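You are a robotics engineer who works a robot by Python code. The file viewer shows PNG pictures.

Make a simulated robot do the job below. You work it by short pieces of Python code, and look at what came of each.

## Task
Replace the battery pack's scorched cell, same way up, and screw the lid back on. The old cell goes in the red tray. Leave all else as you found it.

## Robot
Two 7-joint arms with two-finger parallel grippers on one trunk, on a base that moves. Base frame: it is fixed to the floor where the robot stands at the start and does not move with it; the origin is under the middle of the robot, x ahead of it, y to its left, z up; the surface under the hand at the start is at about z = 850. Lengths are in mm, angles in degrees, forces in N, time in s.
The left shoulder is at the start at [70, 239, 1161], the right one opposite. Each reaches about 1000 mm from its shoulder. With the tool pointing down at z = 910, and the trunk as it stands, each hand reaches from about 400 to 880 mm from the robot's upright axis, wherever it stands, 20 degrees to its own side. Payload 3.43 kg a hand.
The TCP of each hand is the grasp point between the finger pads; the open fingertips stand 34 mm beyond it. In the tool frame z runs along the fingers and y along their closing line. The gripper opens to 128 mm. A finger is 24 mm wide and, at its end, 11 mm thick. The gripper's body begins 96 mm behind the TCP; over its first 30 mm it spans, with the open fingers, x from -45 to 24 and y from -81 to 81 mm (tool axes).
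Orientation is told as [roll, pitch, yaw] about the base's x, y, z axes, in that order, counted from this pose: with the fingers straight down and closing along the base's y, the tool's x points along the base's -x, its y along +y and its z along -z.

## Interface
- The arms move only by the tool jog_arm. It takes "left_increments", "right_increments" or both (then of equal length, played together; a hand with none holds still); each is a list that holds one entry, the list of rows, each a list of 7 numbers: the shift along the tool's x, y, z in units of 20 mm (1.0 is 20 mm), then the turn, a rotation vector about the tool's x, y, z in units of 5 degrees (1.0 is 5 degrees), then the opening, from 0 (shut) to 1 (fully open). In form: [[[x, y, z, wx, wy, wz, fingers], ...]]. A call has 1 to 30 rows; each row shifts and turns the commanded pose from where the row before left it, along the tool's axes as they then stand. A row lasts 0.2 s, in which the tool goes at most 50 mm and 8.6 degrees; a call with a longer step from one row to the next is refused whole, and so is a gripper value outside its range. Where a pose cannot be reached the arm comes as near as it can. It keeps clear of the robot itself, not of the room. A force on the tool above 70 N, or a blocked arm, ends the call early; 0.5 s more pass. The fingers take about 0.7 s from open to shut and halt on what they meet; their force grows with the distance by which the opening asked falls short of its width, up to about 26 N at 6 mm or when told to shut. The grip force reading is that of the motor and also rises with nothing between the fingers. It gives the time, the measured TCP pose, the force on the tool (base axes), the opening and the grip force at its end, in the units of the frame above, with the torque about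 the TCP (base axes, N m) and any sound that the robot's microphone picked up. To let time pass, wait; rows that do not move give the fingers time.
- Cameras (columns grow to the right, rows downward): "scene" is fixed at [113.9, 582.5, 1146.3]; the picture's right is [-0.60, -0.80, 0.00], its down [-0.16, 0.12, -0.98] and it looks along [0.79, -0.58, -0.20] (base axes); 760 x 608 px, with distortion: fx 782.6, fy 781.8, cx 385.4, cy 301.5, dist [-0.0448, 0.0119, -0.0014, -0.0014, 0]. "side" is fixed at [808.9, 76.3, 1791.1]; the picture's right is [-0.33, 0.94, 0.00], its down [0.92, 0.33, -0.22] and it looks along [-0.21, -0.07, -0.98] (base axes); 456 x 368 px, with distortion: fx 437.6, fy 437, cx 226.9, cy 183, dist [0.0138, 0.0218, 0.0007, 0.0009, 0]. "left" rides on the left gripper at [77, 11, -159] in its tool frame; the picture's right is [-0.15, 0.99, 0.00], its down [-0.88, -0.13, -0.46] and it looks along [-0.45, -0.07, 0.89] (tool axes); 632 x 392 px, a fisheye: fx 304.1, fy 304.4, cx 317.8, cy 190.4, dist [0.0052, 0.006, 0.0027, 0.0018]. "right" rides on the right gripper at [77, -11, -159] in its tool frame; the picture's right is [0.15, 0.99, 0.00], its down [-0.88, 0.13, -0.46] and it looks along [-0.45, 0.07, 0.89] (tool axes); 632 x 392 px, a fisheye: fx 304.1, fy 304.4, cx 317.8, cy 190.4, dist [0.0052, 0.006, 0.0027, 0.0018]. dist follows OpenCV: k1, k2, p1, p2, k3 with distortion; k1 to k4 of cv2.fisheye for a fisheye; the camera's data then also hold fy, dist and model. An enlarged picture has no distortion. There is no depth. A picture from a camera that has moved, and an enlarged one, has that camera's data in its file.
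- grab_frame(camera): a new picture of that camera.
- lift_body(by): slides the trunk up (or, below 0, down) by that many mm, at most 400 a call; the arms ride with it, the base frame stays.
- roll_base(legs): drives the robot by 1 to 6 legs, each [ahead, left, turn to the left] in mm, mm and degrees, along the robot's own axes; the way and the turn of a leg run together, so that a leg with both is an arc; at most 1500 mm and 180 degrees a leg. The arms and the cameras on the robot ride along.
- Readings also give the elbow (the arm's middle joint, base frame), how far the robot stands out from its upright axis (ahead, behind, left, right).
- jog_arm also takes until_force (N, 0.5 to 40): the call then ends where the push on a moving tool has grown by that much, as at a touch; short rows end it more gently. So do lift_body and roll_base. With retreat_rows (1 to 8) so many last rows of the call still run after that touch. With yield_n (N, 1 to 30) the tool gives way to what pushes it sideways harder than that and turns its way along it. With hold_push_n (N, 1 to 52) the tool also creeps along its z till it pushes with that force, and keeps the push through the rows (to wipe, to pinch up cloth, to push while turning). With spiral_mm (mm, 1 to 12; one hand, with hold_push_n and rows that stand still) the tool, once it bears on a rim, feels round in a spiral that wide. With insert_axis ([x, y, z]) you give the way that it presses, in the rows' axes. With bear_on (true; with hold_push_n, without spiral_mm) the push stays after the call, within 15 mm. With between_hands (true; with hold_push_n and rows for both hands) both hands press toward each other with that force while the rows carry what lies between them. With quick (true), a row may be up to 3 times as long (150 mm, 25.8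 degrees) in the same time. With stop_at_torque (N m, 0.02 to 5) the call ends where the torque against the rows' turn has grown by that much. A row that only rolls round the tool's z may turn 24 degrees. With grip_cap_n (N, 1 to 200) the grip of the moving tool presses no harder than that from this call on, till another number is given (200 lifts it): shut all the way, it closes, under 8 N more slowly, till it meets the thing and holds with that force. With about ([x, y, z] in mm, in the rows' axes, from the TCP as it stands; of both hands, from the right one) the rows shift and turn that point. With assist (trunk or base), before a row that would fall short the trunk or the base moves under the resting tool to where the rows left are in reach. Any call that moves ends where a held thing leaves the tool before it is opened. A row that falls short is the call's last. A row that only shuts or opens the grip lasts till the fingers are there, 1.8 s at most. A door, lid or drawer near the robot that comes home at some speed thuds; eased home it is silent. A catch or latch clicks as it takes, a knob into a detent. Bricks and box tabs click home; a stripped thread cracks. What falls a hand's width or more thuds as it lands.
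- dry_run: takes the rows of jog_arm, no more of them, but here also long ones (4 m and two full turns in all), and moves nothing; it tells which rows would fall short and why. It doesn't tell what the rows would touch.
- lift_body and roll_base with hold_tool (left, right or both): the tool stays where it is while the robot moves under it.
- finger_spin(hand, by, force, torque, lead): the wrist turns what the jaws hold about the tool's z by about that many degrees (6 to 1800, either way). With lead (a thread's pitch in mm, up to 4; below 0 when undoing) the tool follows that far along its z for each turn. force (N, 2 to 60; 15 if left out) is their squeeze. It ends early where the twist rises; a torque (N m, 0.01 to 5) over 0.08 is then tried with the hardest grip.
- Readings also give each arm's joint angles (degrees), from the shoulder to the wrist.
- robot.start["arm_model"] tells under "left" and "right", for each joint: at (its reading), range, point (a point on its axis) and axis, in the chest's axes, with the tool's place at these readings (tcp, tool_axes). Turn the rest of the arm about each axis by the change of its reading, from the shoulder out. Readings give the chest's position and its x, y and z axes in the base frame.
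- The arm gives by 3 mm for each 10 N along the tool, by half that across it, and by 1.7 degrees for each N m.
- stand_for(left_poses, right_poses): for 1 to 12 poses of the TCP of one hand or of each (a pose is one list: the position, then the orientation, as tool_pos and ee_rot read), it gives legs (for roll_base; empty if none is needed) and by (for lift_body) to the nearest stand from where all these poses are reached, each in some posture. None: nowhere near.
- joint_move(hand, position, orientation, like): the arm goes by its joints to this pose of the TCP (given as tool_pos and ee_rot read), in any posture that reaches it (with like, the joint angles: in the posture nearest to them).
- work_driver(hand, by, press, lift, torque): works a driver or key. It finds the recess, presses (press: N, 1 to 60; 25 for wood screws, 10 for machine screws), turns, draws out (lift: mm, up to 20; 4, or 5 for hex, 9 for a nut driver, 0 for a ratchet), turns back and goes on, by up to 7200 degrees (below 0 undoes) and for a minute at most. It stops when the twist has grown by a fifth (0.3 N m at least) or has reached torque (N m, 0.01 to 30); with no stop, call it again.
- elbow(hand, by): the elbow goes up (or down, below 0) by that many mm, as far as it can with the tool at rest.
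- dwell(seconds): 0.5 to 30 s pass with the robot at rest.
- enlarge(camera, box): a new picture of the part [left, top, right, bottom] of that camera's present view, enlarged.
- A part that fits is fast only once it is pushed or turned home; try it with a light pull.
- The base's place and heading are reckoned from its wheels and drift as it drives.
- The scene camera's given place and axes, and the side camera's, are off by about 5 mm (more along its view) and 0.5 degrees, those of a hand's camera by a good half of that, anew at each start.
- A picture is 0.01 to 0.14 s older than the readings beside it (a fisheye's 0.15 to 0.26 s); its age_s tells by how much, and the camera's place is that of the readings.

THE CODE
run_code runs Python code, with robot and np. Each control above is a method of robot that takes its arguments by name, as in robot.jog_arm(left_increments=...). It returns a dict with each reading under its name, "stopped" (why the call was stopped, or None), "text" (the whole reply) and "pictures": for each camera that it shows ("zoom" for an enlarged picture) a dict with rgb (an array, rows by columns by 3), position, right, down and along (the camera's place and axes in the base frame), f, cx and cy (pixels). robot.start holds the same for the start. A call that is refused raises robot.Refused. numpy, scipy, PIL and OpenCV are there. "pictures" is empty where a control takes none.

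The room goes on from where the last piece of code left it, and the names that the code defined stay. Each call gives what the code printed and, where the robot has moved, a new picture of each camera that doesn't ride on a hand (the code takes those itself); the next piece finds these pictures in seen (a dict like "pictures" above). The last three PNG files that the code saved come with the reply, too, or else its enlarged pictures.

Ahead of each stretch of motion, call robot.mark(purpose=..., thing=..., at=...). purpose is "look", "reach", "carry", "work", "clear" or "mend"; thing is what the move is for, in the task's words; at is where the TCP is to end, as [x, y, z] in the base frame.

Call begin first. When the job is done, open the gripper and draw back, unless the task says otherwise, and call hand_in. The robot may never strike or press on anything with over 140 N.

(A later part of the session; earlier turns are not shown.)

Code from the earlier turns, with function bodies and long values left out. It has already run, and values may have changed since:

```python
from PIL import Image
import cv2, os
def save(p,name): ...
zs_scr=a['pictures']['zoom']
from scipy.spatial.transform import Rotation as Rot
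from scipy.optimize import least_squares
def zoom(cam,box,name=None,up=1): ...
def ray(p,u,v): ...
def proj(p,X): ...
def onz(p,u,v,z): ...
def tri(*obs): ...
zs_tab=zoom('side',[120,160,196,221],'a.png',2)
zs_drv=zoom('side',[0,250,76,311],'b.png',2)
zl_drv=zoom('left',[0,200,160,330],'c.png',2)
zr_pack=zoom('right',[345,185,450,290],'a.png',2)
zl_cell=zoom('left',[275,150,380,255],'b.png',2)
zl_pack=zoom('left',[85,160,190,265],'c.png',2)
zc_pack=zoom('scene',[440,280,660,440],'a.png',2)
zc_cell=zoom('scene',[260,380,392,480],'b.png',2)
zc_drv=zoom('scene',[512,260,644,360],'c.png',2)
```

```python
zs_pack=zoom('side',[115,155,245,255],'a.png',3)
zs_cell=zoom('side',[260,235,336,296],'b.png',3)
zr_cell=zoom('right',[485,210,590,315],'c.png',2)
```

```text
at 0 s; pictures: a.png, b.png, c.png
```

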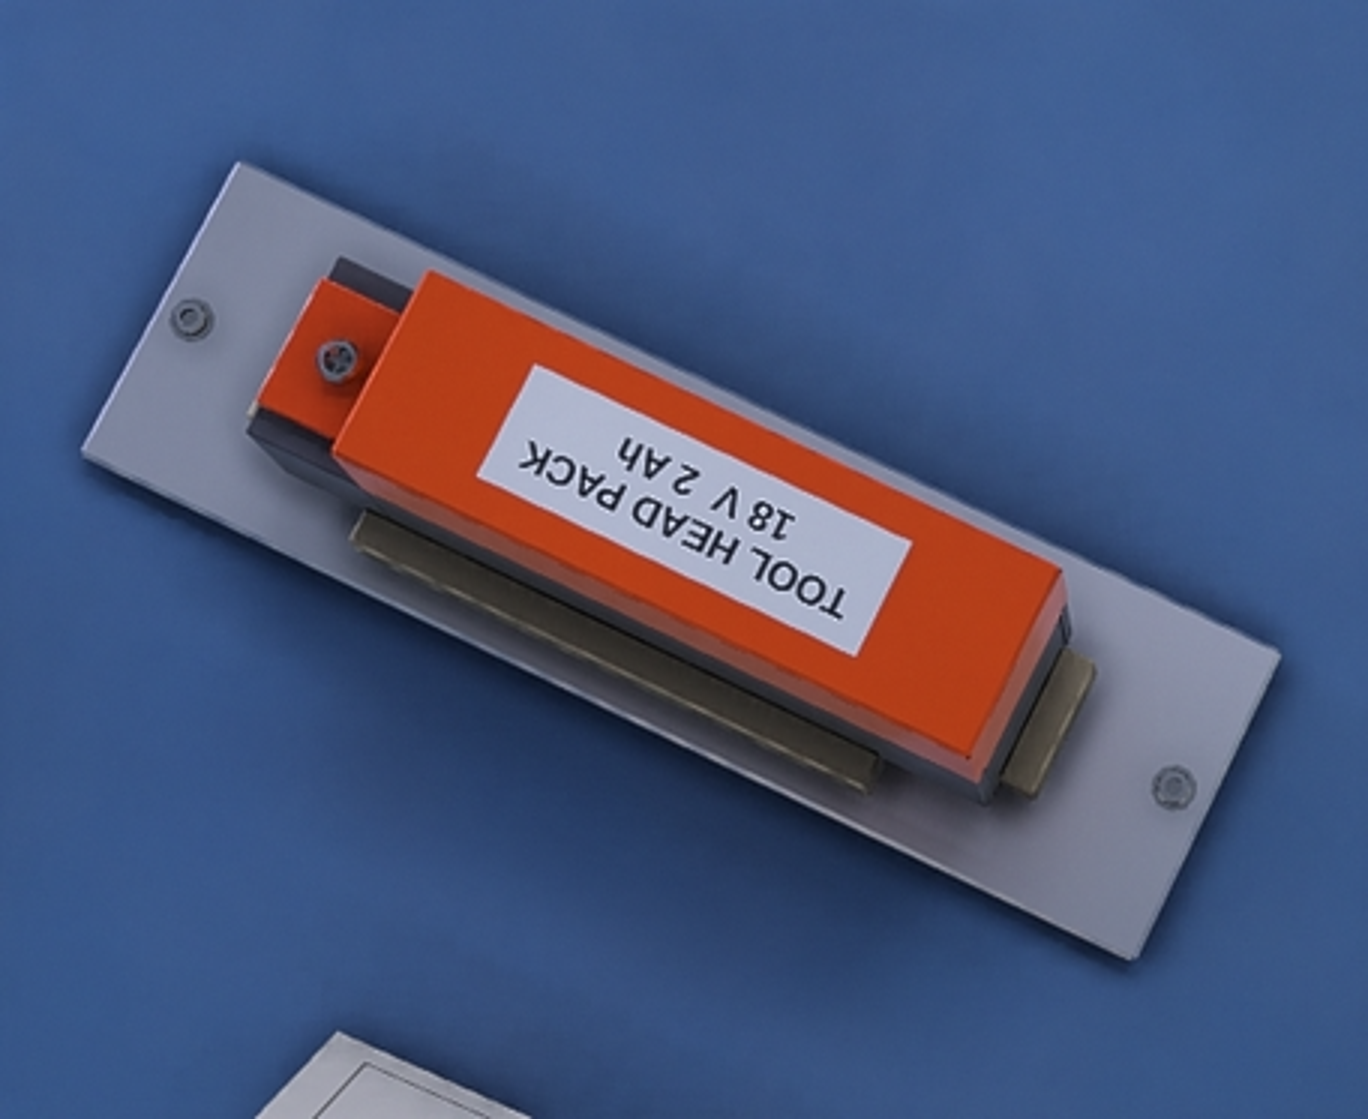

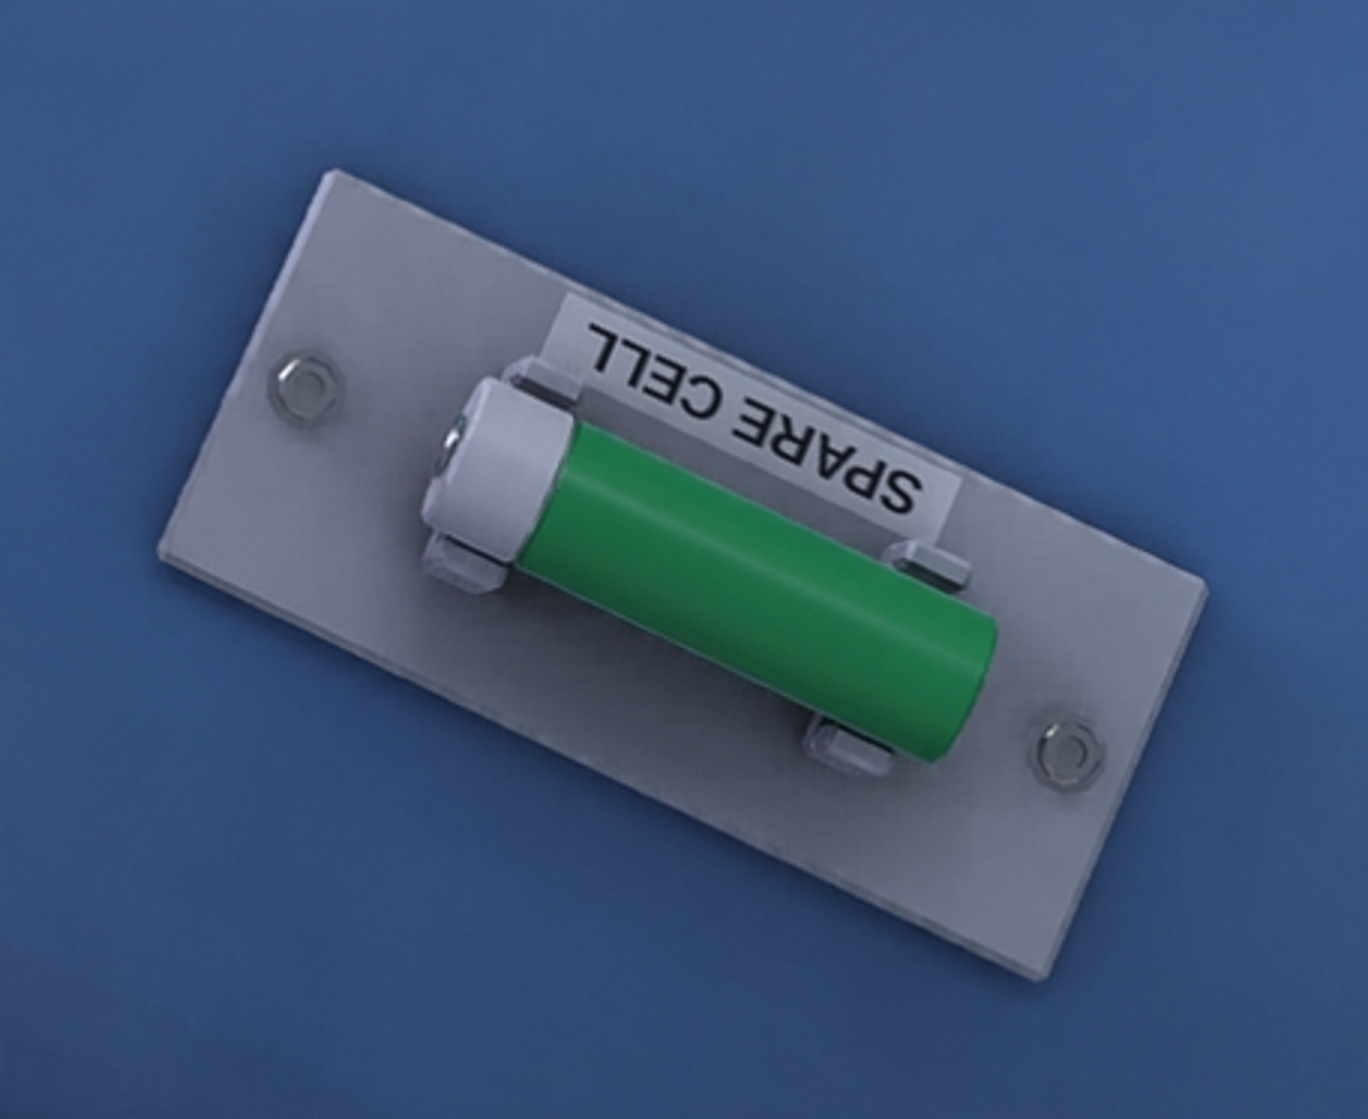

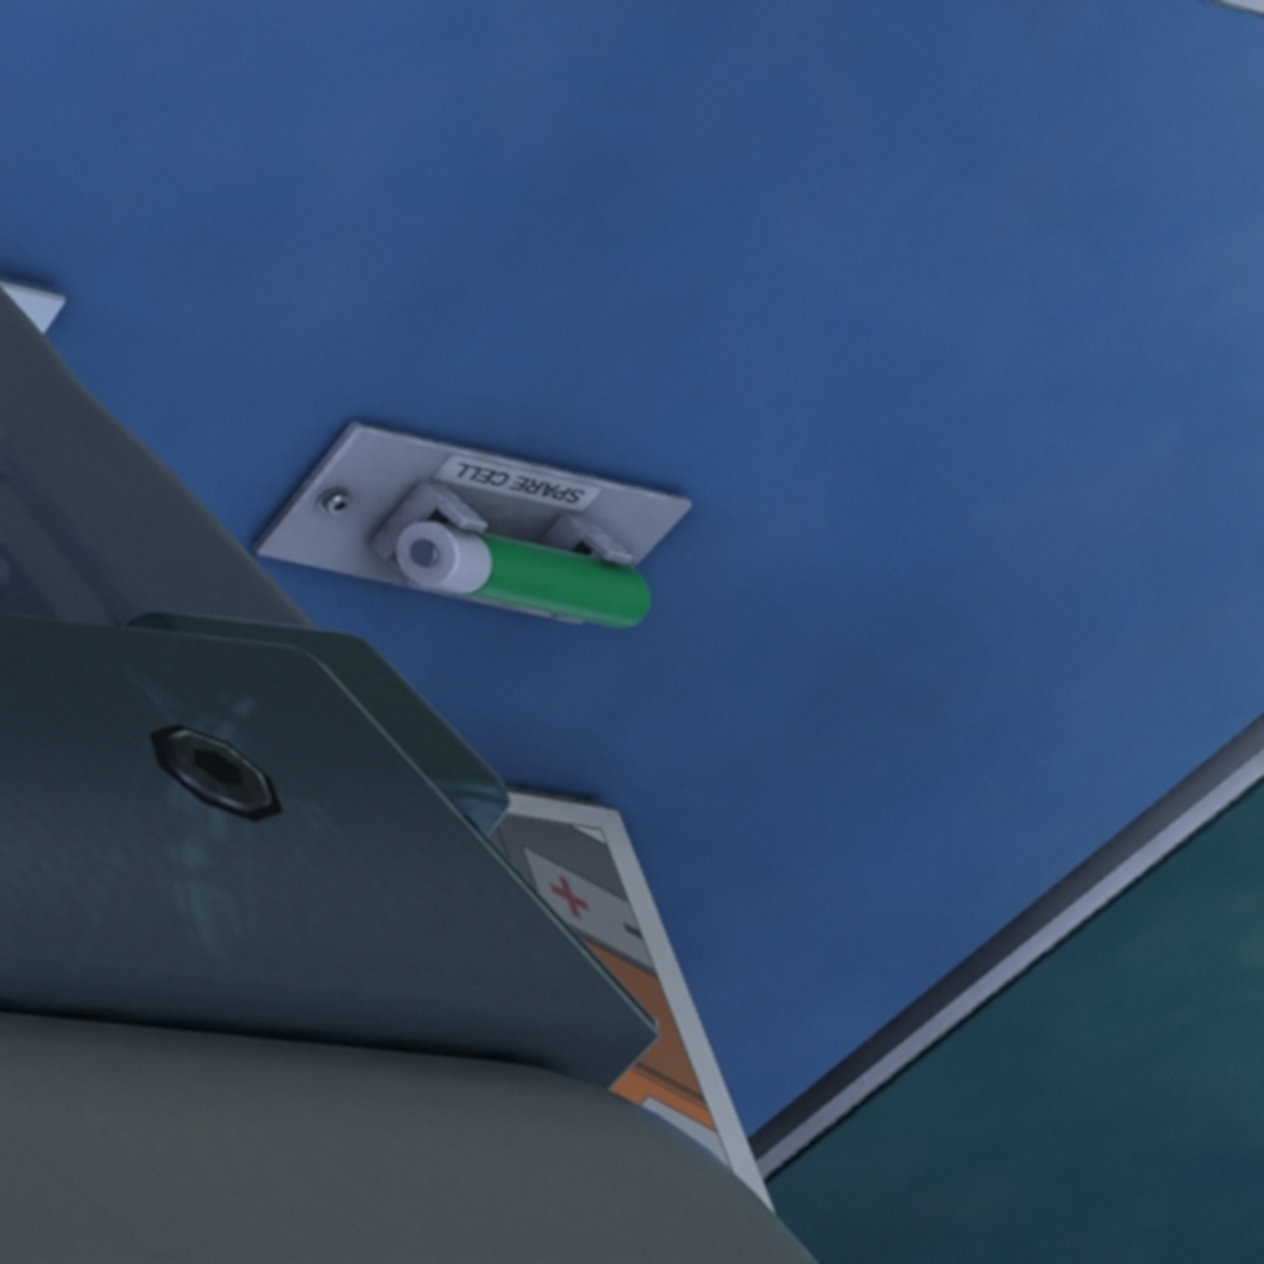

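```python
OBS=[]  # (name, cam, pic, u, v, sigma_px)
def add(cam,p,up,sig=1.0,**pts):
    for n,(u,v) in pts.items():
        OBS.append((n,cam,{k:x for k,x in p.items() if k!='rgb'},(u+.5)/up-.5,(v+.5)/up-.5,sig))
add('side',zs_pack,3,.5,lab_nr=(534,364),lab_fr=(476,477),lab_nl=(912,542),lab_fl=(856,657),boltR=(190,318),boltL=(1175,787),pl_nr=(239,162),pl_nl=(1279,655),pl_fl=(1135,958),pl_fr=(83,451),screw=(336,359),
    lid_nr=(429,270),lid_fr=(332,452),lid_nl=(1061,570),lid_fl=(969,757),tab_n=(326,279),tab_f=(258,402),body_nr=(341,257))
add('side',zs_tab,2,.7,screw=(324,321))
add('scene',zc_pack,2,1,lab_nr=(949,385),lab_fr=(852,357),lab_nl=(579,445),lab_fl=(483,412),boltR=(1235,712),boltL=(216,926),pl_nr=(1412,776),pl_nl=(315,1020),pl_fl=(54,890),plus5=(1005,671),plus3=(790,713),plus1=(561,758),minus4=(899,692),minus2=(677,735),
    lid_nr=(1102,379),lid_fr=(936,332),lid_nl=(477,482),lid_fl=(322,427),tab_n=(1177,535),body_nr=(1203,567),lidb_nr=(1093,586),bodyb_nr=(1187,786))
add('left',zl_pack,2,1,lab_nr=(507,683),lab_fr=(564,804),lab_nl=(995,663),pl_nr=(249,375),plus5=(628,494),plus3=(893,484),plus1=(1160,472),minus4=(760,489),minus2=(1026,478),hole=(160,1070),blk_nr=(69,1021),
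    lid_nr=(328,650),lid_fr=(425,844),tab_n=(327,583),body_nr=(331,541),lidb_nr=(472,535),bodyb_nr=(485,436))
add('right',zr_pack,2,1,lab_nr=(1012,824),lab_fr=(932,966),boltR=(245,431),pl_nr=(270,208),pl_fr=(121,594),plus5=(856,535),screw=(606,690),lid_nr=(834,726),lid_fr=(713,964),tab_n=(556,566),tab_f=(481,732),body_nr=(567,520),lidb_nr=(750,559),bodyb_nr=(503,361))
add('side',zs_cell,3,.7,cb_R=(308,386),cb_L=(1070,750),sl_nr=(568,292),sl_nl=(964,474),cp_nr=(332,170),cp_nl=(1208,583),cp_fl=(1044,977),cp_fr=(160,550),cell_p=(447,445))
add('scene',zc_cell,2,1.5,cb_R=(1249,558),cb_L=(239,766),sl_nr=(1146,727),sl_nl=(613,841),sl_fl=(569,803),cp_nr=(1462,672),cp_nl=(280,928),cp_fl=(48,728),cp_fr=(1188,494))
add('left',zl_cell,2,1,cb_R=(255,632),cb_L=(1001,599),sl_nr=(423,452),sl_nl=(819,436),sl_fl=(820,499),cp_nr=(183,445),cp_nl=(1061,409),cp_fl=(1053,747),cp_fr=(213,779),cell_p=(370,687))
add('right',zr_cell,2,1,cb_R=(338,503),sl_nr=(453,455),sl_nl=(602,488),sl_fl=(585,510),cp_nr=(356,425),cp_nl=(692,501),cp_fr=(257,551),pl_nl=(64,299),cell_p=(422,552))
add('side',zs_scr,1,.7,hole=(210.5,177),blk_nr=(196,127))
add('scene',zc_drv,2,1.5,blk_nr=(1152,929),dtip=(103,718),dhole=(1248,453),dneck=(728,623),tbolt=(1440,400))
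add('side',zs_drv,2,1,dtip=(259,505))
add('left',zl_drv,2,1,dhole=(689,709),dneck=(880,695),tbolt=(581,789))
ZG=[['lab_nr','lab_fr','lab_nl','lab_fl'],['lid_nr','lid_fr','lid_nl','lid_fl'],['boltR','boltL'],['pl_nr','pl_nl','pl_fl','pl_fr'],['plus1','plus3','plus5','minus2','minus4'],['cb_R','cb_L'],['sl_nr','sl_nl','sl_fl'],['cp_nr','cp_nl','cp_fl','cp_fr']]
CAMS=['scene','side','left','right']
COR={c:np.zeros(6) for c in CAMS}
def fix(p,cam,c=None):
    c=COR[cam] if c is None else c
    A=np.array([p['right'],p['down'],p['along']],float).T
    q=dict(p); q['position']=np.array(p['position'])+A@c[:3]
    B=A@Rot.from_rotvec(np.radians(c[3:])).as_matrix()
    q['right'],q['down'],q['along']=B.T
    return q
KNOWN={}  # name -> (xyz, sigma xyz)
def BA(verbose=True):
    global PT,BAcov,BAnames
    names=sorted({o[0] for o in OBS if sum(k[0]==o[0] for k in OBS)>1 or o[0] in KNOWN})
    X0=[KNOWN[n][0] if n in KNOWN else tri(*[(fix(o[2],o[1]),o[3],o[4]) for o in OBS if o[0]==n])[0] for n in names]
    ob=[o for o in OBS if o[0] in names]
    ix=np.array([names.index(o[0]) for o in ob]); ic=np.array([CAMS.index(o[1]) for o in ob])
    A=np.array([np.array([o[2]['right'],o[2]['down'],o[2]['along']]).T for o in ob]); P=np.array([o[2]['position'] for o in ob])
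    f=np.array([o[2]['f'] for o in ob]); uv=np.array([[o[3]-o[2]['cx'],o[4]-o[2]['cy']] for o in ob]); sg=np.array([o[5] for o in ob])
    keys=[(o[1],tuple(np.round(o[2]['position']/2))) if o[1] in('left','right') else None for o in ob]
    uk=[k for k in dict.fromkeys(keys) if k]; iv=np.array([uk.index(k)+1 if k else 0 for k in keys]); nv=len(uk)
    def res(x,raw=False):
        C=x[:24].reshape(4,6); V=np.vstack([np.zeros(6),x[24:24+6*nv].reshape(-1,6)]); X=x[24+6*nv:].reshape(-1,3)
        CC=C[ic]+V[iv]
        Rc=Rot.from_rotvec(np.radians(CC[:,3:])).as_matrix()
        c=np.einsum('nji,nj->ni',A,X[ix]-P)-CC[:,:3]
        c=np.einsum('nji,nj->ni',Rc,c)
        r=(c[:,:2]/c[:,2:]*f[:,None]-uv)
        if raw: return r
        out=[(r/sg[:,None]).ravel(),(C/np.array([[4,4,7,.4,.4,.4]]*2+[[2,2,3,.25,.25,.25]]*2)).ravel(),(V[1:]/np.array([.3,.3,.3,.06,.06,.06])).ravel()]
        for g in ZG:
            z=np.array([X[names.index(n),2] for n in g if n in names]); out.append((z-z.mean())/.15)
        for n,(k,s) in KNOWN.items():
            if n in names: out.append((X[names.index(n)]-k)/s)
        return np.concatenate(out)
    s=least_squares(res,np.r_[np.concatenate([COR[c] for c in CAMS]),np.zeros(6*nv),np.ravel(X0)],loss='soft_l1',f_scale=2,x_scale='jac')
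    for i,c in enumerate(CAMS): COR[c]=s.x[6*i:6*i+6]
    PT=dict(zip(names,s.x[24+6*nv:].reshape(-1,3)))
    sd=np.sqrt(np.diag(np.linalg.inv(s.jac.T@s.jac)))
    r=res(s.x,True)
    print('rms',np.sqrt((r**2).mean())); print(COR)
    for o,e in zip(ob,r):
        if np.linalg.norm(e)>2.5*o[5]: print('  bad',o[0],o[1],e)
    if verbose:
        for i,n in enumerate(names):
            if verbose is True or n in verbose: print(n,PT[n],sd[24+6*nv+3*i:27+6*nv+3*i])
BA()
```

```text
rms 0.5550132882352462
{'scene': array([-1.27,  2.28, -8.72, -0.49, -0.04, -0.38]), 'side': array([-0.69,  1.66,  0.26,  0.2 , -0.29,  0.09]), 'left': array([-1.79,  0.  , -2.74, -0.1 ,  0.1 ,  0.22]), 'right': array([ 0.81,  0.52,  1.84, -0.05,  0.07, -0.01])}
blk_nr [ 773.03 -303.96  866.75] [2.44 2.19 2.83]
body_nr [ 660.72 -160.27  893.21] [2.02 1.7  2.59]
bodyb_nr [ 660.68 -160.19  853.57] [2.06 1.73 2.72]
boltL [700.94  31.35 855.91] [2.08 1.66 2.72]
boltR [ 676.95 -195.01  855.95] [2.12 1.81 2.72]
cb_L [733.89 248.67 854.02] [2.18 2.1  2.72]
cb_R [723.82 152.49 854.03] [2.13 1.85 2.72]
cell_p [726.06 168.12 868.62] [2.12 1.88 2.69]
cp_fl [759.18 253.73 850.39] [2.26 2.14 2.73]
cp_fr [747.34 142.34 850.41] [2.19 1.85 2.73]
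cp_nl [709.72 258.79 850.44] [2.14 2.12 2.73]
cp_nr [698.26 147.68 850.32] [2.08 1.82 2.73]
dhole [ 915.2  -510.18  878.38] [4.36 5.2  3.3 ]
dneck [ 942.65 -427.01  857.99] [4.45 4.76 3.4 ]
dtip [ 969.88 -325.36  852.26] [3.16 2.53 3.17]
hole [ 787.84 -291.35  867.61] [2.46 2.18 2.92]
lab_fl [706.55 -30.03 930.05] [2.02 1.6  2.46]
lab_fr [ 698.24 -110.17  930.05] [2.03 1.64 2.46]
lab_nl [682.49 -27.47 930.03] [1.96 1.58 2.46]
lab_nr [ 674.21 -107.59  930.08] [1.97 1.61 2.46]
lid_fl [717.04  -3.6  929.28] [2.04 1.61 2.47]
lid_fr [ 702.86 -138.01  929.36] [2.06 1.68 2.47]
lid_nl [677.8    0.62 929.29] [1.96 1.58 2.47]
lid_nr [ 663.6  -133.84  929.28] [1.97 1.64 2.46]
lidb_nr [ 663.19 -134.37  893.63] [2.01 1.66 2.57]
minus2 [672.53 -42.62 881.27] [2.02 1.63 2.61]
minus4 [667.43 -90.73 881.26] [2.03 1.66 2.61]
pl_fl [735.95  35.07 852.59] [2.17 1.7  2.72]
pl_fr [ 710.25 -206.12  852.6 ] [2.23 1.86 2.73]
pl_nl [667.49  42.   852.6 ] [2.02 1.65 2.71]
pl_nr [ 641.93 -198.83  852.59] [2.06 1.8  2.72]
plus1 [674.99 -18.42 881.27] [2.02 1.62 2.61]
plus3 [670.03 -66.74 881.26] [2.02 1.64 2.61]
plus5 [ 665.1  -114.82  881.25] [2.01 1.64 2.61]
screw [ 681.84 -151.08  901.56] [2.05 1.69 2.57]
sl_fl [716.84 227.28 851.5 ] [2.15 2.03 2.72]
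sl_nl [707.83 228.19 851.48] [2.12 2.02 2.72]
sl_nr [702.81 178.14 851.42] [2.09 1.89 2.72]
tab_f [ 694.38 -163.96  897.14] [2.1  1.73 2.6 ]
tab_n [ 666.48 -160.92  897.02] [2.03 1.7  2.58]
tbolt [1006.55 -685.98  851.24] [5.8  7.6  3.83]
at 0 s; pictures: none, as the robot has not moved
```

```python
S0=robot.start['pictures']['side']; C0=robot.start['pictures']['scene']
Image.fromarray(S0['rgb']).resize((1368,1104),Image.BICUBIC).save('a.png')
z=zoom('scene',[380,400,760,608],'b.png',1)
zr_tray=zoom('right',[150,170,255,275],'c.png',1)
s=fix(S0,'side')
for uv in [(0,35),(228,139),(456,240),(146,249),(338,335)]: print(uv,onz(s,*uv,847.5))
AM=robot.start['arm_model']
def fk(h,q,full=False):
    m=AM[h]; R=np.eye(3); t=np.zeros(3); pts=[]; axs=[]
    for i in range(7):
        a=np.array(m['axis'][i]); a=a/np.linalg.norm(a); p=np.array(m['point'][i])
        pts.append(R@p+t); axs.append(R@a)
        Ri=Rot.from_rotvec(a*np.radians(q[i]-m['at'][i])).as_matrix()
        t=t+R@(p-Ri@p); R=R@Ri
    P=R@np.array(m['tcp'])+t; RR=R@np.array(m['tool_axes']).T
    return (P,RR,np.array(pts),np.array(axs)) if full else (P,RR)
for h in('left','right'):
    P,RR,pts,axs=fk(h,[90,0,0,2,0,0,0],True); print(h,P,RR,pts,axs,sep='\n')
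```

```text
(0, 35) [ 446.72 -632.91  847.5 ]
(228, 139) [511.37 -32.59 847.5 ]
(456, 240) [563.73 499.97 847.5 ]
(146, 249) [ 802.75 -115.47  847.5 ]
(338, 335) [833.05 318.72 847.5 ]
left
[1066.89  239.7    24.63]
[[ 0.04  0.    1.  ]
 [-0.    1.   -0.  ]
 [-1.   -0.    0.04]]
[[ 65.2  163.8    0.6 ]
 [ 65.2  239.9    0.5 ]
 [193.76 239.86   1.1 ]
 [493.43 239.84  34.94]
 [602.32 239.78   6.54]
 [831.06 239.75  15.4 ]
 [886.02 239.72  17.56]]
[[ 0.   -1.    0.  ]
 [-0.    0.    1.  ]
 [-1.    0.   -0.  ]
 [-0.   -1.    0.  ]
 [-1.    0.   -0.04]
 [-0.   -1.    0.  ]
 [-1.    0.   -0.04]]
right
[1066.82 -238.97   24.75]
[[ 0.04  0.    1.  ]
 [-0.    1.   -0.  ]
 [-1.   -0.    0.04]]
[[  65.2  -162.8     0.7 ]
 [  65.2  -239.      0.7 ]
 [ 193.65 -238.99    1.29]
 [ 493.41 -238.94   35.19]
 [ 602.26 -238.94    6.79]
 [ 830.99 -238.96   15.61]
 [ 885.95 -238.98   17.72]]
[[ 0.   -1.    0.  ]
 [ 0.   -0.   -1.  ]
 [ 1.    0.    0.  ]
 [-0.   -1.    0.  ]
 [ 1.   -0.    0.04]
 [-0.   -1.    0.  ]
 [ 1.   -0.    0.04]]
at 0 s; pictures: a.png, b.png, c.png
```

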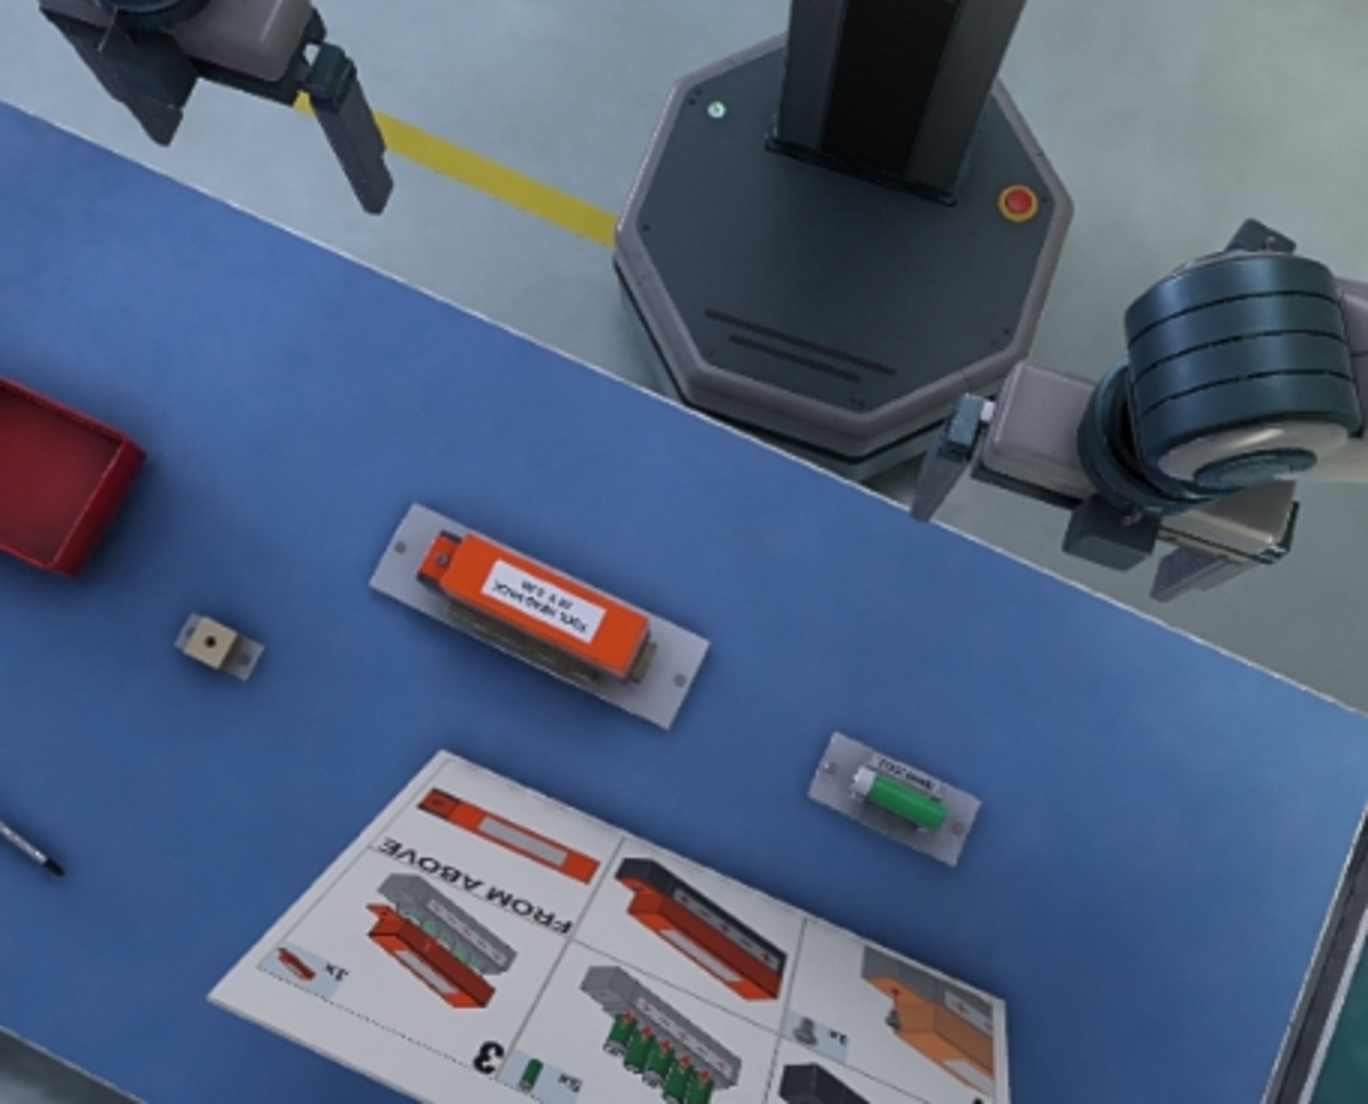

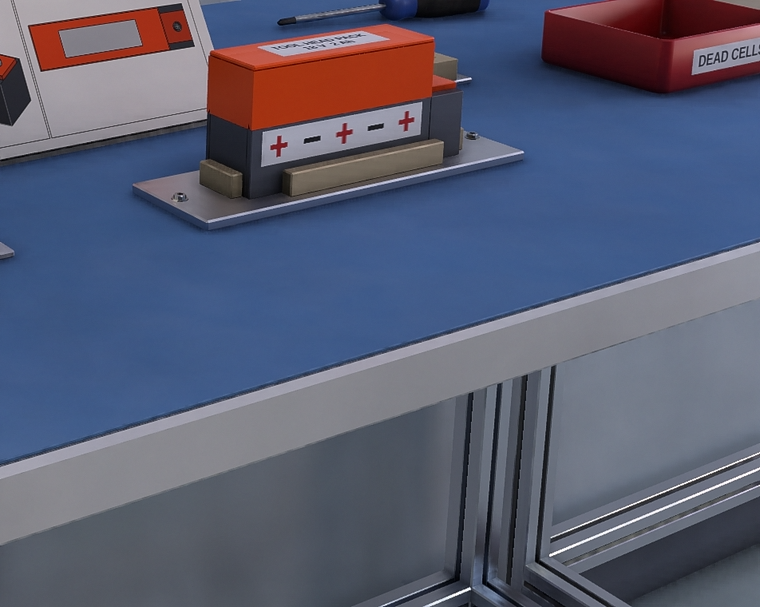

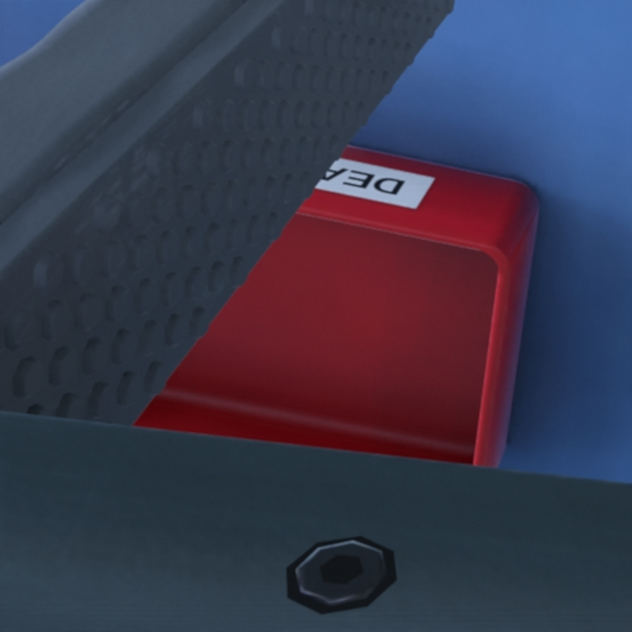

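```python
zf={}
zf['r1']=zoom('right',[135,115,240,220]); zf['r2']=zoom('right',[390,140,495,245])
zf['l1']=zoom('left',[150,145,255,250]); zf['l2']=zoom('left',[395,115,500,220])
Image.fromarray(np.hstack([zf['r1']['rgb'],zf['r2']['rgb']])).save('a.png')
Image.fromarray(np.hstack([zf['l1']['rgb'],zf['l2']['rgb']])).save('b.png')
zf['c']=zoom('scene',[305,140,515,280],'c.png',2)
```

```text
at 0 s; pictures: a.png, b.png, c.png
```

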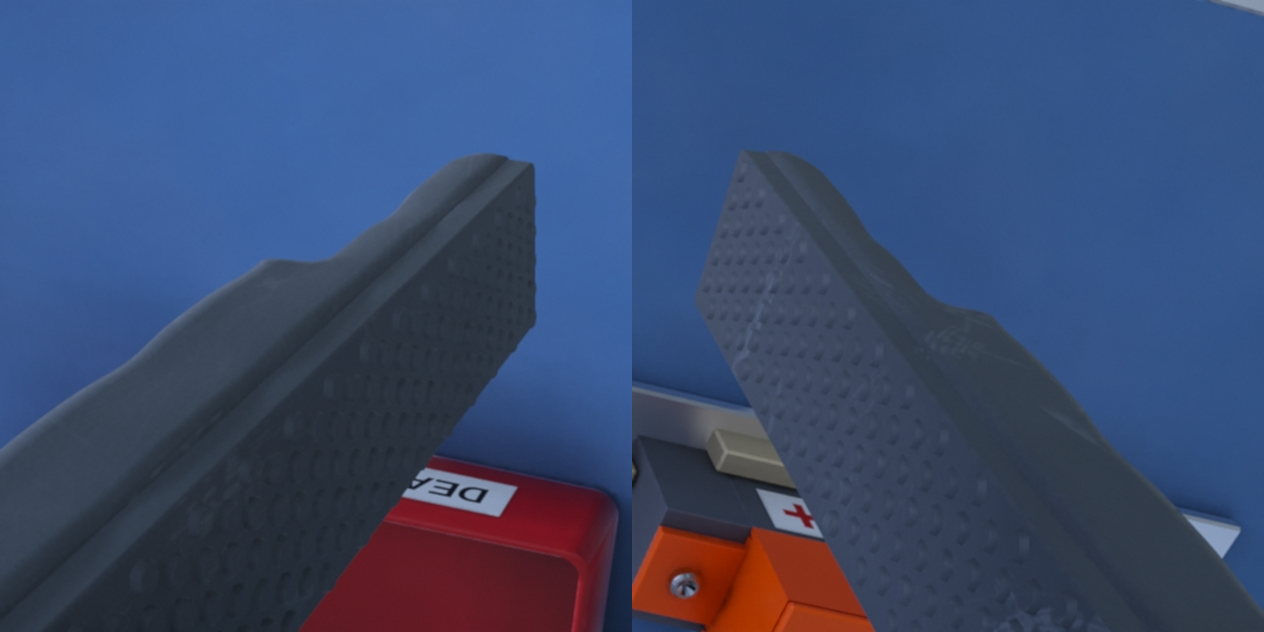

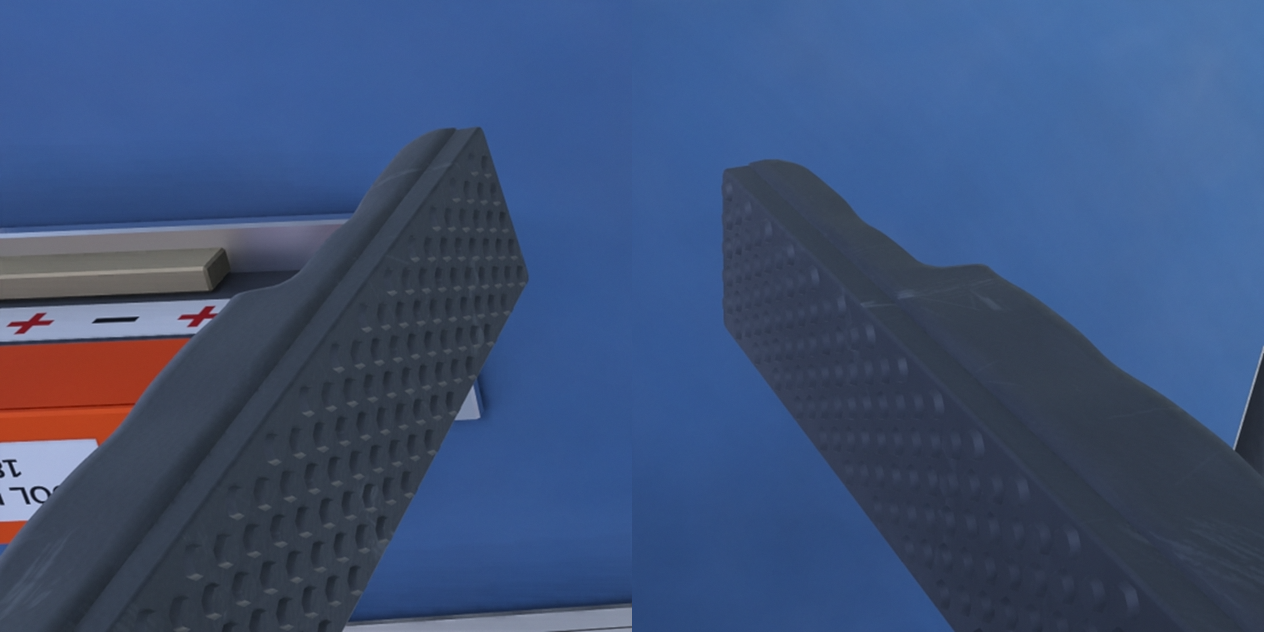

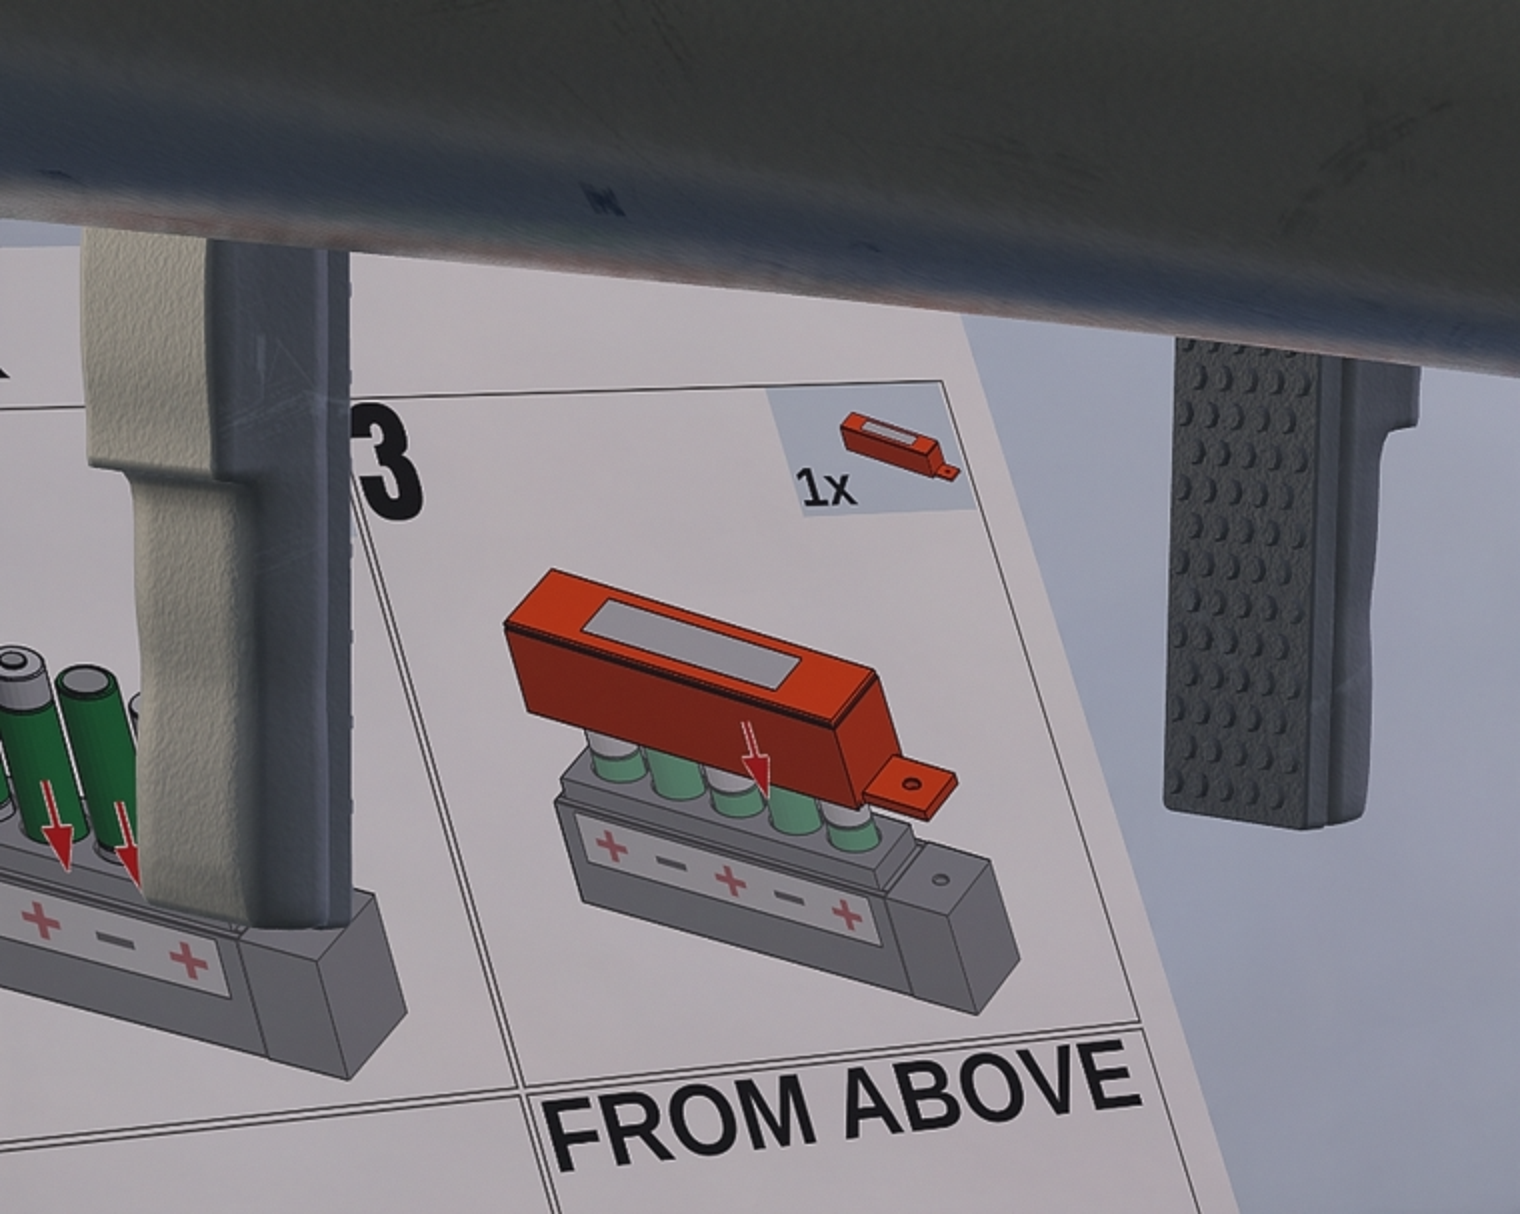

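```python
R00=np.diag([-1.,1,-1])
def Rm(e): return Rot.from_euler('xyz',e,degrees=True).as_matrix()@R00
def eul(R): return Rot.from_matrix(R@R00).as_euler('xyz',degrees=True)
ST=dict(robot.start)
def pose(h): return np.array(ST[h+'_tool_pos'],float),Rm(ST[h+'_ee_rot'])
for h in('left','right'):
    p,R=pose(h)
    for sx,nx in((1,'p'),(-1,'m')):
        for sy,ny in((1,'p'),(-1,'m')):
            KNOWN['f'+h[0]+nx+ny]=(p+R@[12*sx,64*sy,34],np.array([.3,.3,.3]))
add('right',zf['r1'],1,1.5,frpm=(534,163),frmm=(537,321)); add('right',zf['r2'],1,1.5,frpp=(110,151),frmp=(62,300))
add('left',zf['l1'],1,1.5,flpm=(480,127),flmm=(529,279)); add('left',zf['l2'],1,1.5,flpp=(91,170),flmp=(92,325))
add('scene',zf['c'],2,1,flmm=(1163,808),flpm=(1307,829),flpp=(351,926))
BA(['screw','hole','dtip','dneck','dhole','cell_p','pl_nr','cp_nr','lid_nr']+list(KNOWN))
for n in KNOWN: print(n,PT[n]-KNOWN[n][0])
def ik(h,P,R,chest,q0,n=1,head=0):
    Rc=Rot.from_euler('z',head,degrees=True).as_matrix()
    P=Rc.T@(np.array(P)-chest); R=Rc.T@R
    rg=np.array(AM[h]['range']); q0=np.clip(q0,rg[:,0]+.5,rg[:,1]-.5)
    def f(q):
        p,r=fk(h,q); return np.r_[p-P,np.degrees(Rot.from_matrix(r@R.T).as_rotvec())*4,.02*(q-q0)]
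    s=least_squares(f,q0,bounds=(rg[:,0],rg[:,1]))
    pts=fk(h,s.x,True)[2]
    return s.x.round(0),round(float(np.linalg.norm(s.fun[:6])),1),(Rc@pts[3]+chest).round(0)
def RZ(z,x):
    z=np.array(z,float); z/=np.linalg.norm(z); x=np.array(x,float); x=x-z*(x@z); x/=np.linalg.norm(x); return np.c_[x,np.cross(z,x),z]
ch=np.array([195,-40,1310.])
qr=np.array(ST['right_joint angles']); ql=np.array(ST['left_joint angles'])
q1=ik('right',[939,-441,885],Rm([0,0,-105]),ch,qr); print('drv',q1)
for az in(45,60,75,90):
    print('hand',az,ik('right',[680,-150,1080],RZ([np.cos(np.radians(az)),np.sin(np.radians(az)),0],[0,0,-1]),ch,q1[0]))
for yw in(-135,-120,-105,-90,45,60,75): print('L',yw,ik('left',[680,-150,1130],Rm([0,0,yw]),ch,ql))
print('screw',ik('right',[682,-151,935],Rm([0,0,-96]),ch,qr))
print('spare+',ik('right',[729,185,885],RZ([.07,.7,-.7],[.07,.7,.7]),ch,qr))
print('ins',ik('right',[690,-60,935],RZ([-.07,-.7,-.7],[.07,.7,-.7]),ch,qr))
print('ins2',ik('right',[690,-60,935],RZ([.07,.7,-.7],[-.07,-.7,-.7]),ch,qr))
```

```text
rms 0.6013463086788391
{'scene': array([ 0.01, -0.91, -1.19, -0.59,  0.09, -0.38]), 'side': array([-1.45,  0.69,  5.48,  0.24, -0.34,  0.18]), 'left': array([-4.36,  0.32, -1.16, -0.16, -0.  ,  0.3 ]), 'right': array([ 1.34, -0.56,  3.58, -0.25,  0.1 ,  0.04])}
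cell_p [724.89 164.91 871.32] [0.58 0.44 0.67]
cp_nr [697.3  144.66 853.2 ] [0.58 0.41 0.57]
dhole [ 914.32 -512.71  879.09] [2.94 3.96 1.74]
dneck [ 941.54 -429.57  858.87] [2.96 3.55 1.77]
dtip [ 966.31 -325.55  854.06] [0.99 0.84 1.33]
flmm [ 593.85  141.88 1062.66] [0.23 0.29 0.23]
flmp [ 593.71  270.76 1062.73] [0.28 0.29 0.29]
flpm [ 570.15  141.81 1062.86] [0.23 0.3  0.23]
flpp [ 570.36  270.9  1062.8 ] [0.25 0.29 0.23]
frmm [ 518.67 -364.22 1059.27] [0.27 0.24 0.29]
frmp [ 518.65 -236.01 1059.33] [0.26 0.26 0.29]
frpm [ 495.26 -364.4  1059.57] [0.26 0.26 0.3 ]
frpp [ 495.3  -235.99 1059.61] [0.26 0.26 0.31]
hole [ 785.57 -291.07  870.35] [0.75 0.64 1.08]
lid_nr [ 662.53 -134.58  931.23] [0.5  0.36 0.5 ]
pl_nr [ 640.95 -199.04  855.29] [0.63 0.36 0.57]
screw [ 680.58 -151.73  903.75] [0.56 0.36 0.63]
flpp [ 0.32  0.5  -0.02]
flpm [ 0.11 -0.59  0.03]
flmp [-0.33  0.36 -0.05]
flmm [-0.19 -0.52 -0.12]
frpp [0.36 0.21 0.19]
frpm [ 0.32 -0.2   0.15]
frmp [-0.29  0.19 -0.05]
frmm [-0.27 -0.02 -0.11]
drv (array([  68.,   34.,  -75.,   49., -105.,   81.,  -61.]), 0.0, array([ 611., -492., 1183.]))
hand 45 (array([   2.,   44.,  -30.,  138., -164.,   21., -156.]), 0.0, array([ 302., -567.,  995.]))
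hand 60 (array([  23.,   59.,  -53.,  131., -164.,    1., -144.]), 0.0, array([ 373., -634., 1097.]))
hand 75 (array([ 48.,  63., -79., 122.,   9.,  19.,  50.]), 0.0, array([ 432., -646., 1168.]))
hand 90 (array([ 60.,  59., -89., 111.,  -1.,  38.,  62.]), 0.0, array([ 474., -631., 1189.]))
L -135 (array([ 150.,  -23., -147.,  109., -164.,  -27., -109.]), 50.5, array([ 476.,   16., 1633.]))
L -120 (array([ 119.,   -1., -112.,  117.,  -90.,   59., -172.]), 86.9, array([ 641.,  165., 1507.]))
L -105 (array([  94.,    3.,  -87.,  107.,  -90.,   93., -172.]), 46.9, array([ 688.,  186., 1347.]))
L -90 (array([  88.,    2.,  -80.,  100.,  -90.,  101., -172.]), 2.2, array([ 689.,  182., 1305.]))
L 45 (array([ 85.,   1., -76.,  99., -93., 105., -38.]), 0.0, array([ 688.,  177., 1281.]))
L 60 (array([ 85.,   1., -75.,  99., -93., 105., -23.]), 0.0, array([ 688.,  177., 1280.]))
L 75 (array([ 84.,   1., -75.,  99., -93., 106.,  -8.]), 0.0, array([ 688.,  176., 1278.]))
screw (array([  53.,   29.,  -66.,  117., -117.,  107.,   -7.]), 0.0, array([ 579., -462., 1088.]))
spare+ (array([  36.,    0.,  -55.,   88., -130.,   67.,  -26.]), 0.0, array([ 529., -255.,  976.]))
ins (array([  79.,   -5., -110.,   81.,  -94.,  115.,    6.]), 0.0, array([ 674., -208., 1221.]))
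ins2 (array([  89.,   35., -126.,  116., -115.,   13., -172.]), 0.1, array([ 625., -505., 1287.]))
at 0 s; pictures: none, as the robot has not moved
```

```python
print('board',tri((fix(S0,'side'),258/3,967/3),(fix(zf['c'],'scene'),471,190)))
LOG=[]
def upd(r,show=True):
    for k,v in r.items():
        if k not in('pictures','text'): ST[k]=v
    LOG.append(r['text'])
    if show:
        print('stopped:',r['stopped'],'clock',r.get('clock'))
        for l in r['text'].split('\n'):
            k=l.split(':')[0]
            if k not in robot.start: print('  >',l)
        for h in (('left','right') if show is True else [show]):
            print(' ',h,*[np.array(r[h+'_'+k]) for k in('tool_pos','ee_rot','ft_force','moment','grip_width','grip_force','joint angles')])
    return r
def smooth(n,ease=True):
    t=np.arange(1,n+1)/n
    return (t*t*(3-2*t)*.7+.3*t) if ease else t
def path(h,wps,step=35,turn=7,n=None,start=None,blend=40,ease=True):
    # wps: list of (p,R,opening mm); rounded corners, eased ends
    p,R=pose(h) if start is None else start
    W=[(p,R,GR[h])]
    for w in wps: W.append((np.array(w[0],float),W[-1][1] if w[1] is None else w[1],W[-1][2] if w[2] is None else w[2]))
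    Ls=[max(np.linalg.norm(b[0]-a[0])/step,np.degrees(Rot.from_matrix(a[1].T@b[1]).magnitude())/turn,1e-3) for a,b in zip(W,W[1:])]
    S=np.r_[0,np.cumsum(Ls)]
    def lin(s):
        i=min(max(np.searchsorted(S,s)-1,0),len(Ls)-1); t=(s-S[i])/Ls[i]; return mix(W[i],W[i+1],t)
    def mix(a,b,t): return a[0]+t*(b[0]-a[0]),a[1]@Rot.from_rotvec(t*Rot.from_matrix(a[1].T@b[1]).as_rotvec()).as_matrix(),a[2]+t*(b[2]-a[2])
    def at(s):
        for i in range(1,len(Ls)):
            b=min(blend/step,Ls[i-1]/2,Ls[i]/2)
            if abs(s-S[i])<b:
                t=(s-S[i]+b)/(2*b); return mix(mix(lin(S[i]-b),W[i],t),mix(W[i],lin(S[i]+b),t),t)
        return lin(s)
    if n is None: n=max(1,int(np.ceil(S[-1]*(1.35 if ease else 1))))
    return [at(t*S[-1]) for t in smooth(n,ease)]
def rows(h,ps,start=None):
    p,R=pose(h) if start is None else start; out=[]
    for q,Q,g in ps:
        out.append([float(x) for x in np.r_[R.T@(q-p)/20,np.degrees(Rot.from_matrix(R.T@Q).as_rotvec())/5,np.clip(g/128,0,1)]]); p,R=q,Q
    return out
GR={'left':128.,'right':128.}
def play(d,dry=False,**kw):
    a={h+'_increments':[rows(h,ps)] for h,ps in d.items()}
    if dry:
        r=robot.dry_run(**a); print(len(list(d.values())[0]),'rows;',r['text']); return r
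    r=robot.jog_arm(**a,**kw)
    for h,ps in d.items(): GR[h]=ps[-1][2]
    return upd(r,True if len(d)>1 else list(d)[0])
def go(h,wps,step=35,turn=7.5,n=None,dry=False,blend=40,ease=True,**kw): return play({h:path(h,wps,step,turn,n,blend=blend,ease=ease)},dry,**kw)
def grip(h,g,n=1,**kw):
    GR[h]=g; return upd(robot.jog_arm(**{h+'_increments':[[[0,0,0,0,0,0,g/128]]*n]},**kw),h)
def mark(pu,th,at): robot.mark(purpose=pu,thing=th,at=[float(round(x,1)) for x in at])
mark('reach','screwdriver',[939,-443,887])
upd(robot.lift_body(by=150,hold_tool='right'))
upd(robot.roll_base(legs=[[195,-40,0]]))
print(ST['robot x, y, heading'],ST['chest position'],ST['chest axes'])
```

```text
board (array([ 935.78, -112.98, 1087.42]), array([0., 0.]))
stopped: None clock 2.8
  left [ 581.2  206.  1244.6] [0.  0.1 0. ] [ 0.7 -0.6 -0.5] [-0.04  0.    0.01] 128.0 0.0 [  93.3   37.4  -66.8  102.   -81.7  113.9 -113.1]
  right [ 508.3 -300.5 1092.4] [0.  0.1 0. ] [0.5 0.6 0.3] [0.01 0.01 0.  ] 128.0 0.0 [  75.5   56.3  -67.5  121.6  -91.6  102.9 -116.4]
stopped: None clock 5.4
  left [ 771.9  170.  1247.5] [0.1 0.1 0. ] [0.3 0.  0.2] [ 0.   -0.01  0.03] 128.0 0.1 [  93.4   37.3  -66.8  102.   -81.7  114.  -113.1]
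  right [ 697.9 -336.7 1092.7] [0.  0.1 0.1] [ 0.   0.4 -0.2] [0.02 0.   0.  ] 128.0 0.0 [  75.5   56.4  -67.4  121.8  -91.5  103.  -116.4]
[192.4, -38.6, 0.5] [195.8, -37.6, 1309.1] [[1.0, 0.001, -0.0035], [-0.001, 1.0, 0.0004], [0.0035, -0.0004, 1.0]]
at 5 s; pictures: scene, side
```

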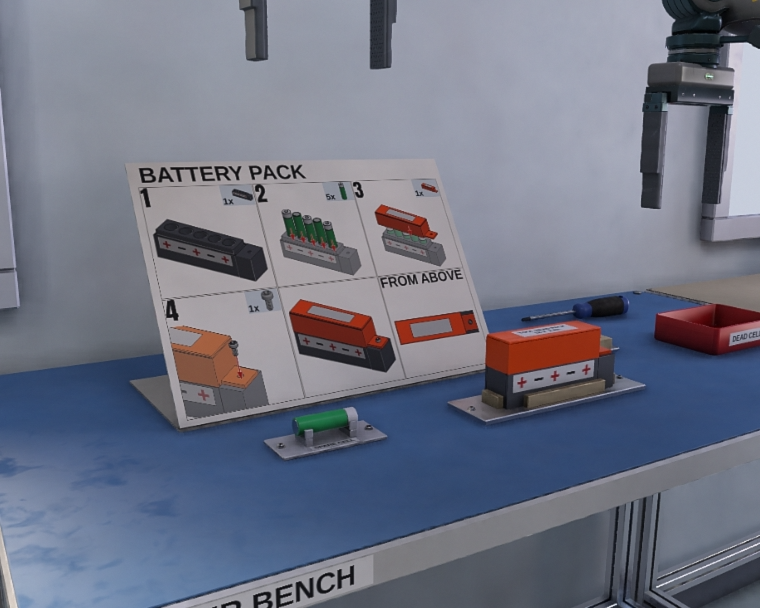

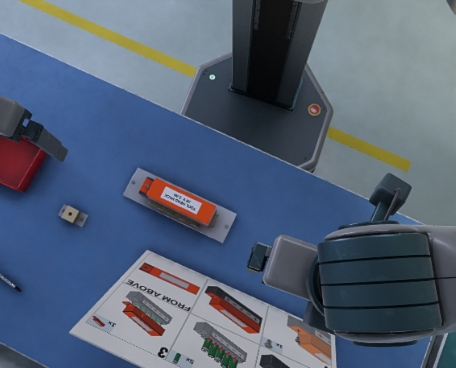

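```python
def frame(cam,name=None,up=1):
    p=robot.grab_frame(camera=cam)['pictures'][cam]
    if name:
        im=Image.fromarray(p['rgb']); im.resize((im.width*up,im.height*up),Image.BICUBIC).save(name)
    return p
def zat(cam,X,w=None,name=None,up=1):
    p=frame(cam); u,v=proj(fix(p,cam),X); H,Wd=p['rgb'].shape[:2]
    if w is None: w=Wd/6
    hh=w if cam in('left','right') else w*H/Wd
    l=np.clip(u-w/2,0,Wd-w); t=np.clip(v-hh/2,0,H-hh)
    return zoom(cam,[l,t,l+w,t+hh],name,up)
L1=frame('left'); R1=frame('right')
Image.fromarray(np.hstack([L1['rgb'],R1['rgb']])).save('a.png')
z1=zat('right',PT['screw']+[0,20,0],90); z2=zat('right',PT['hole'],70); z3=zat('left',PT['cell_p']+[3,30,-10],90); z4=zat('left',PT['plus3']+[20,10,20],120)
def quad(zs,name):
    ims=[z['rgb'] for z in zs]
    if len(ims)==4: im=np.vstack([np.hstack(ims[:2]),np.hstack(ims[2:])])
    else:
        H=max(i.shape[0] for i in ims); im=np.hstack([np.pad(i,((0,H-i.shape[0]),(0,0),(0,0))) for i in ims])
    Image.fromarray(im).save(name)
quad([z1,z2],'b.png'); quad([z3,z4],'c.png')
```

```text
at 5 s; pictures: a.png, b.png, c.png
```

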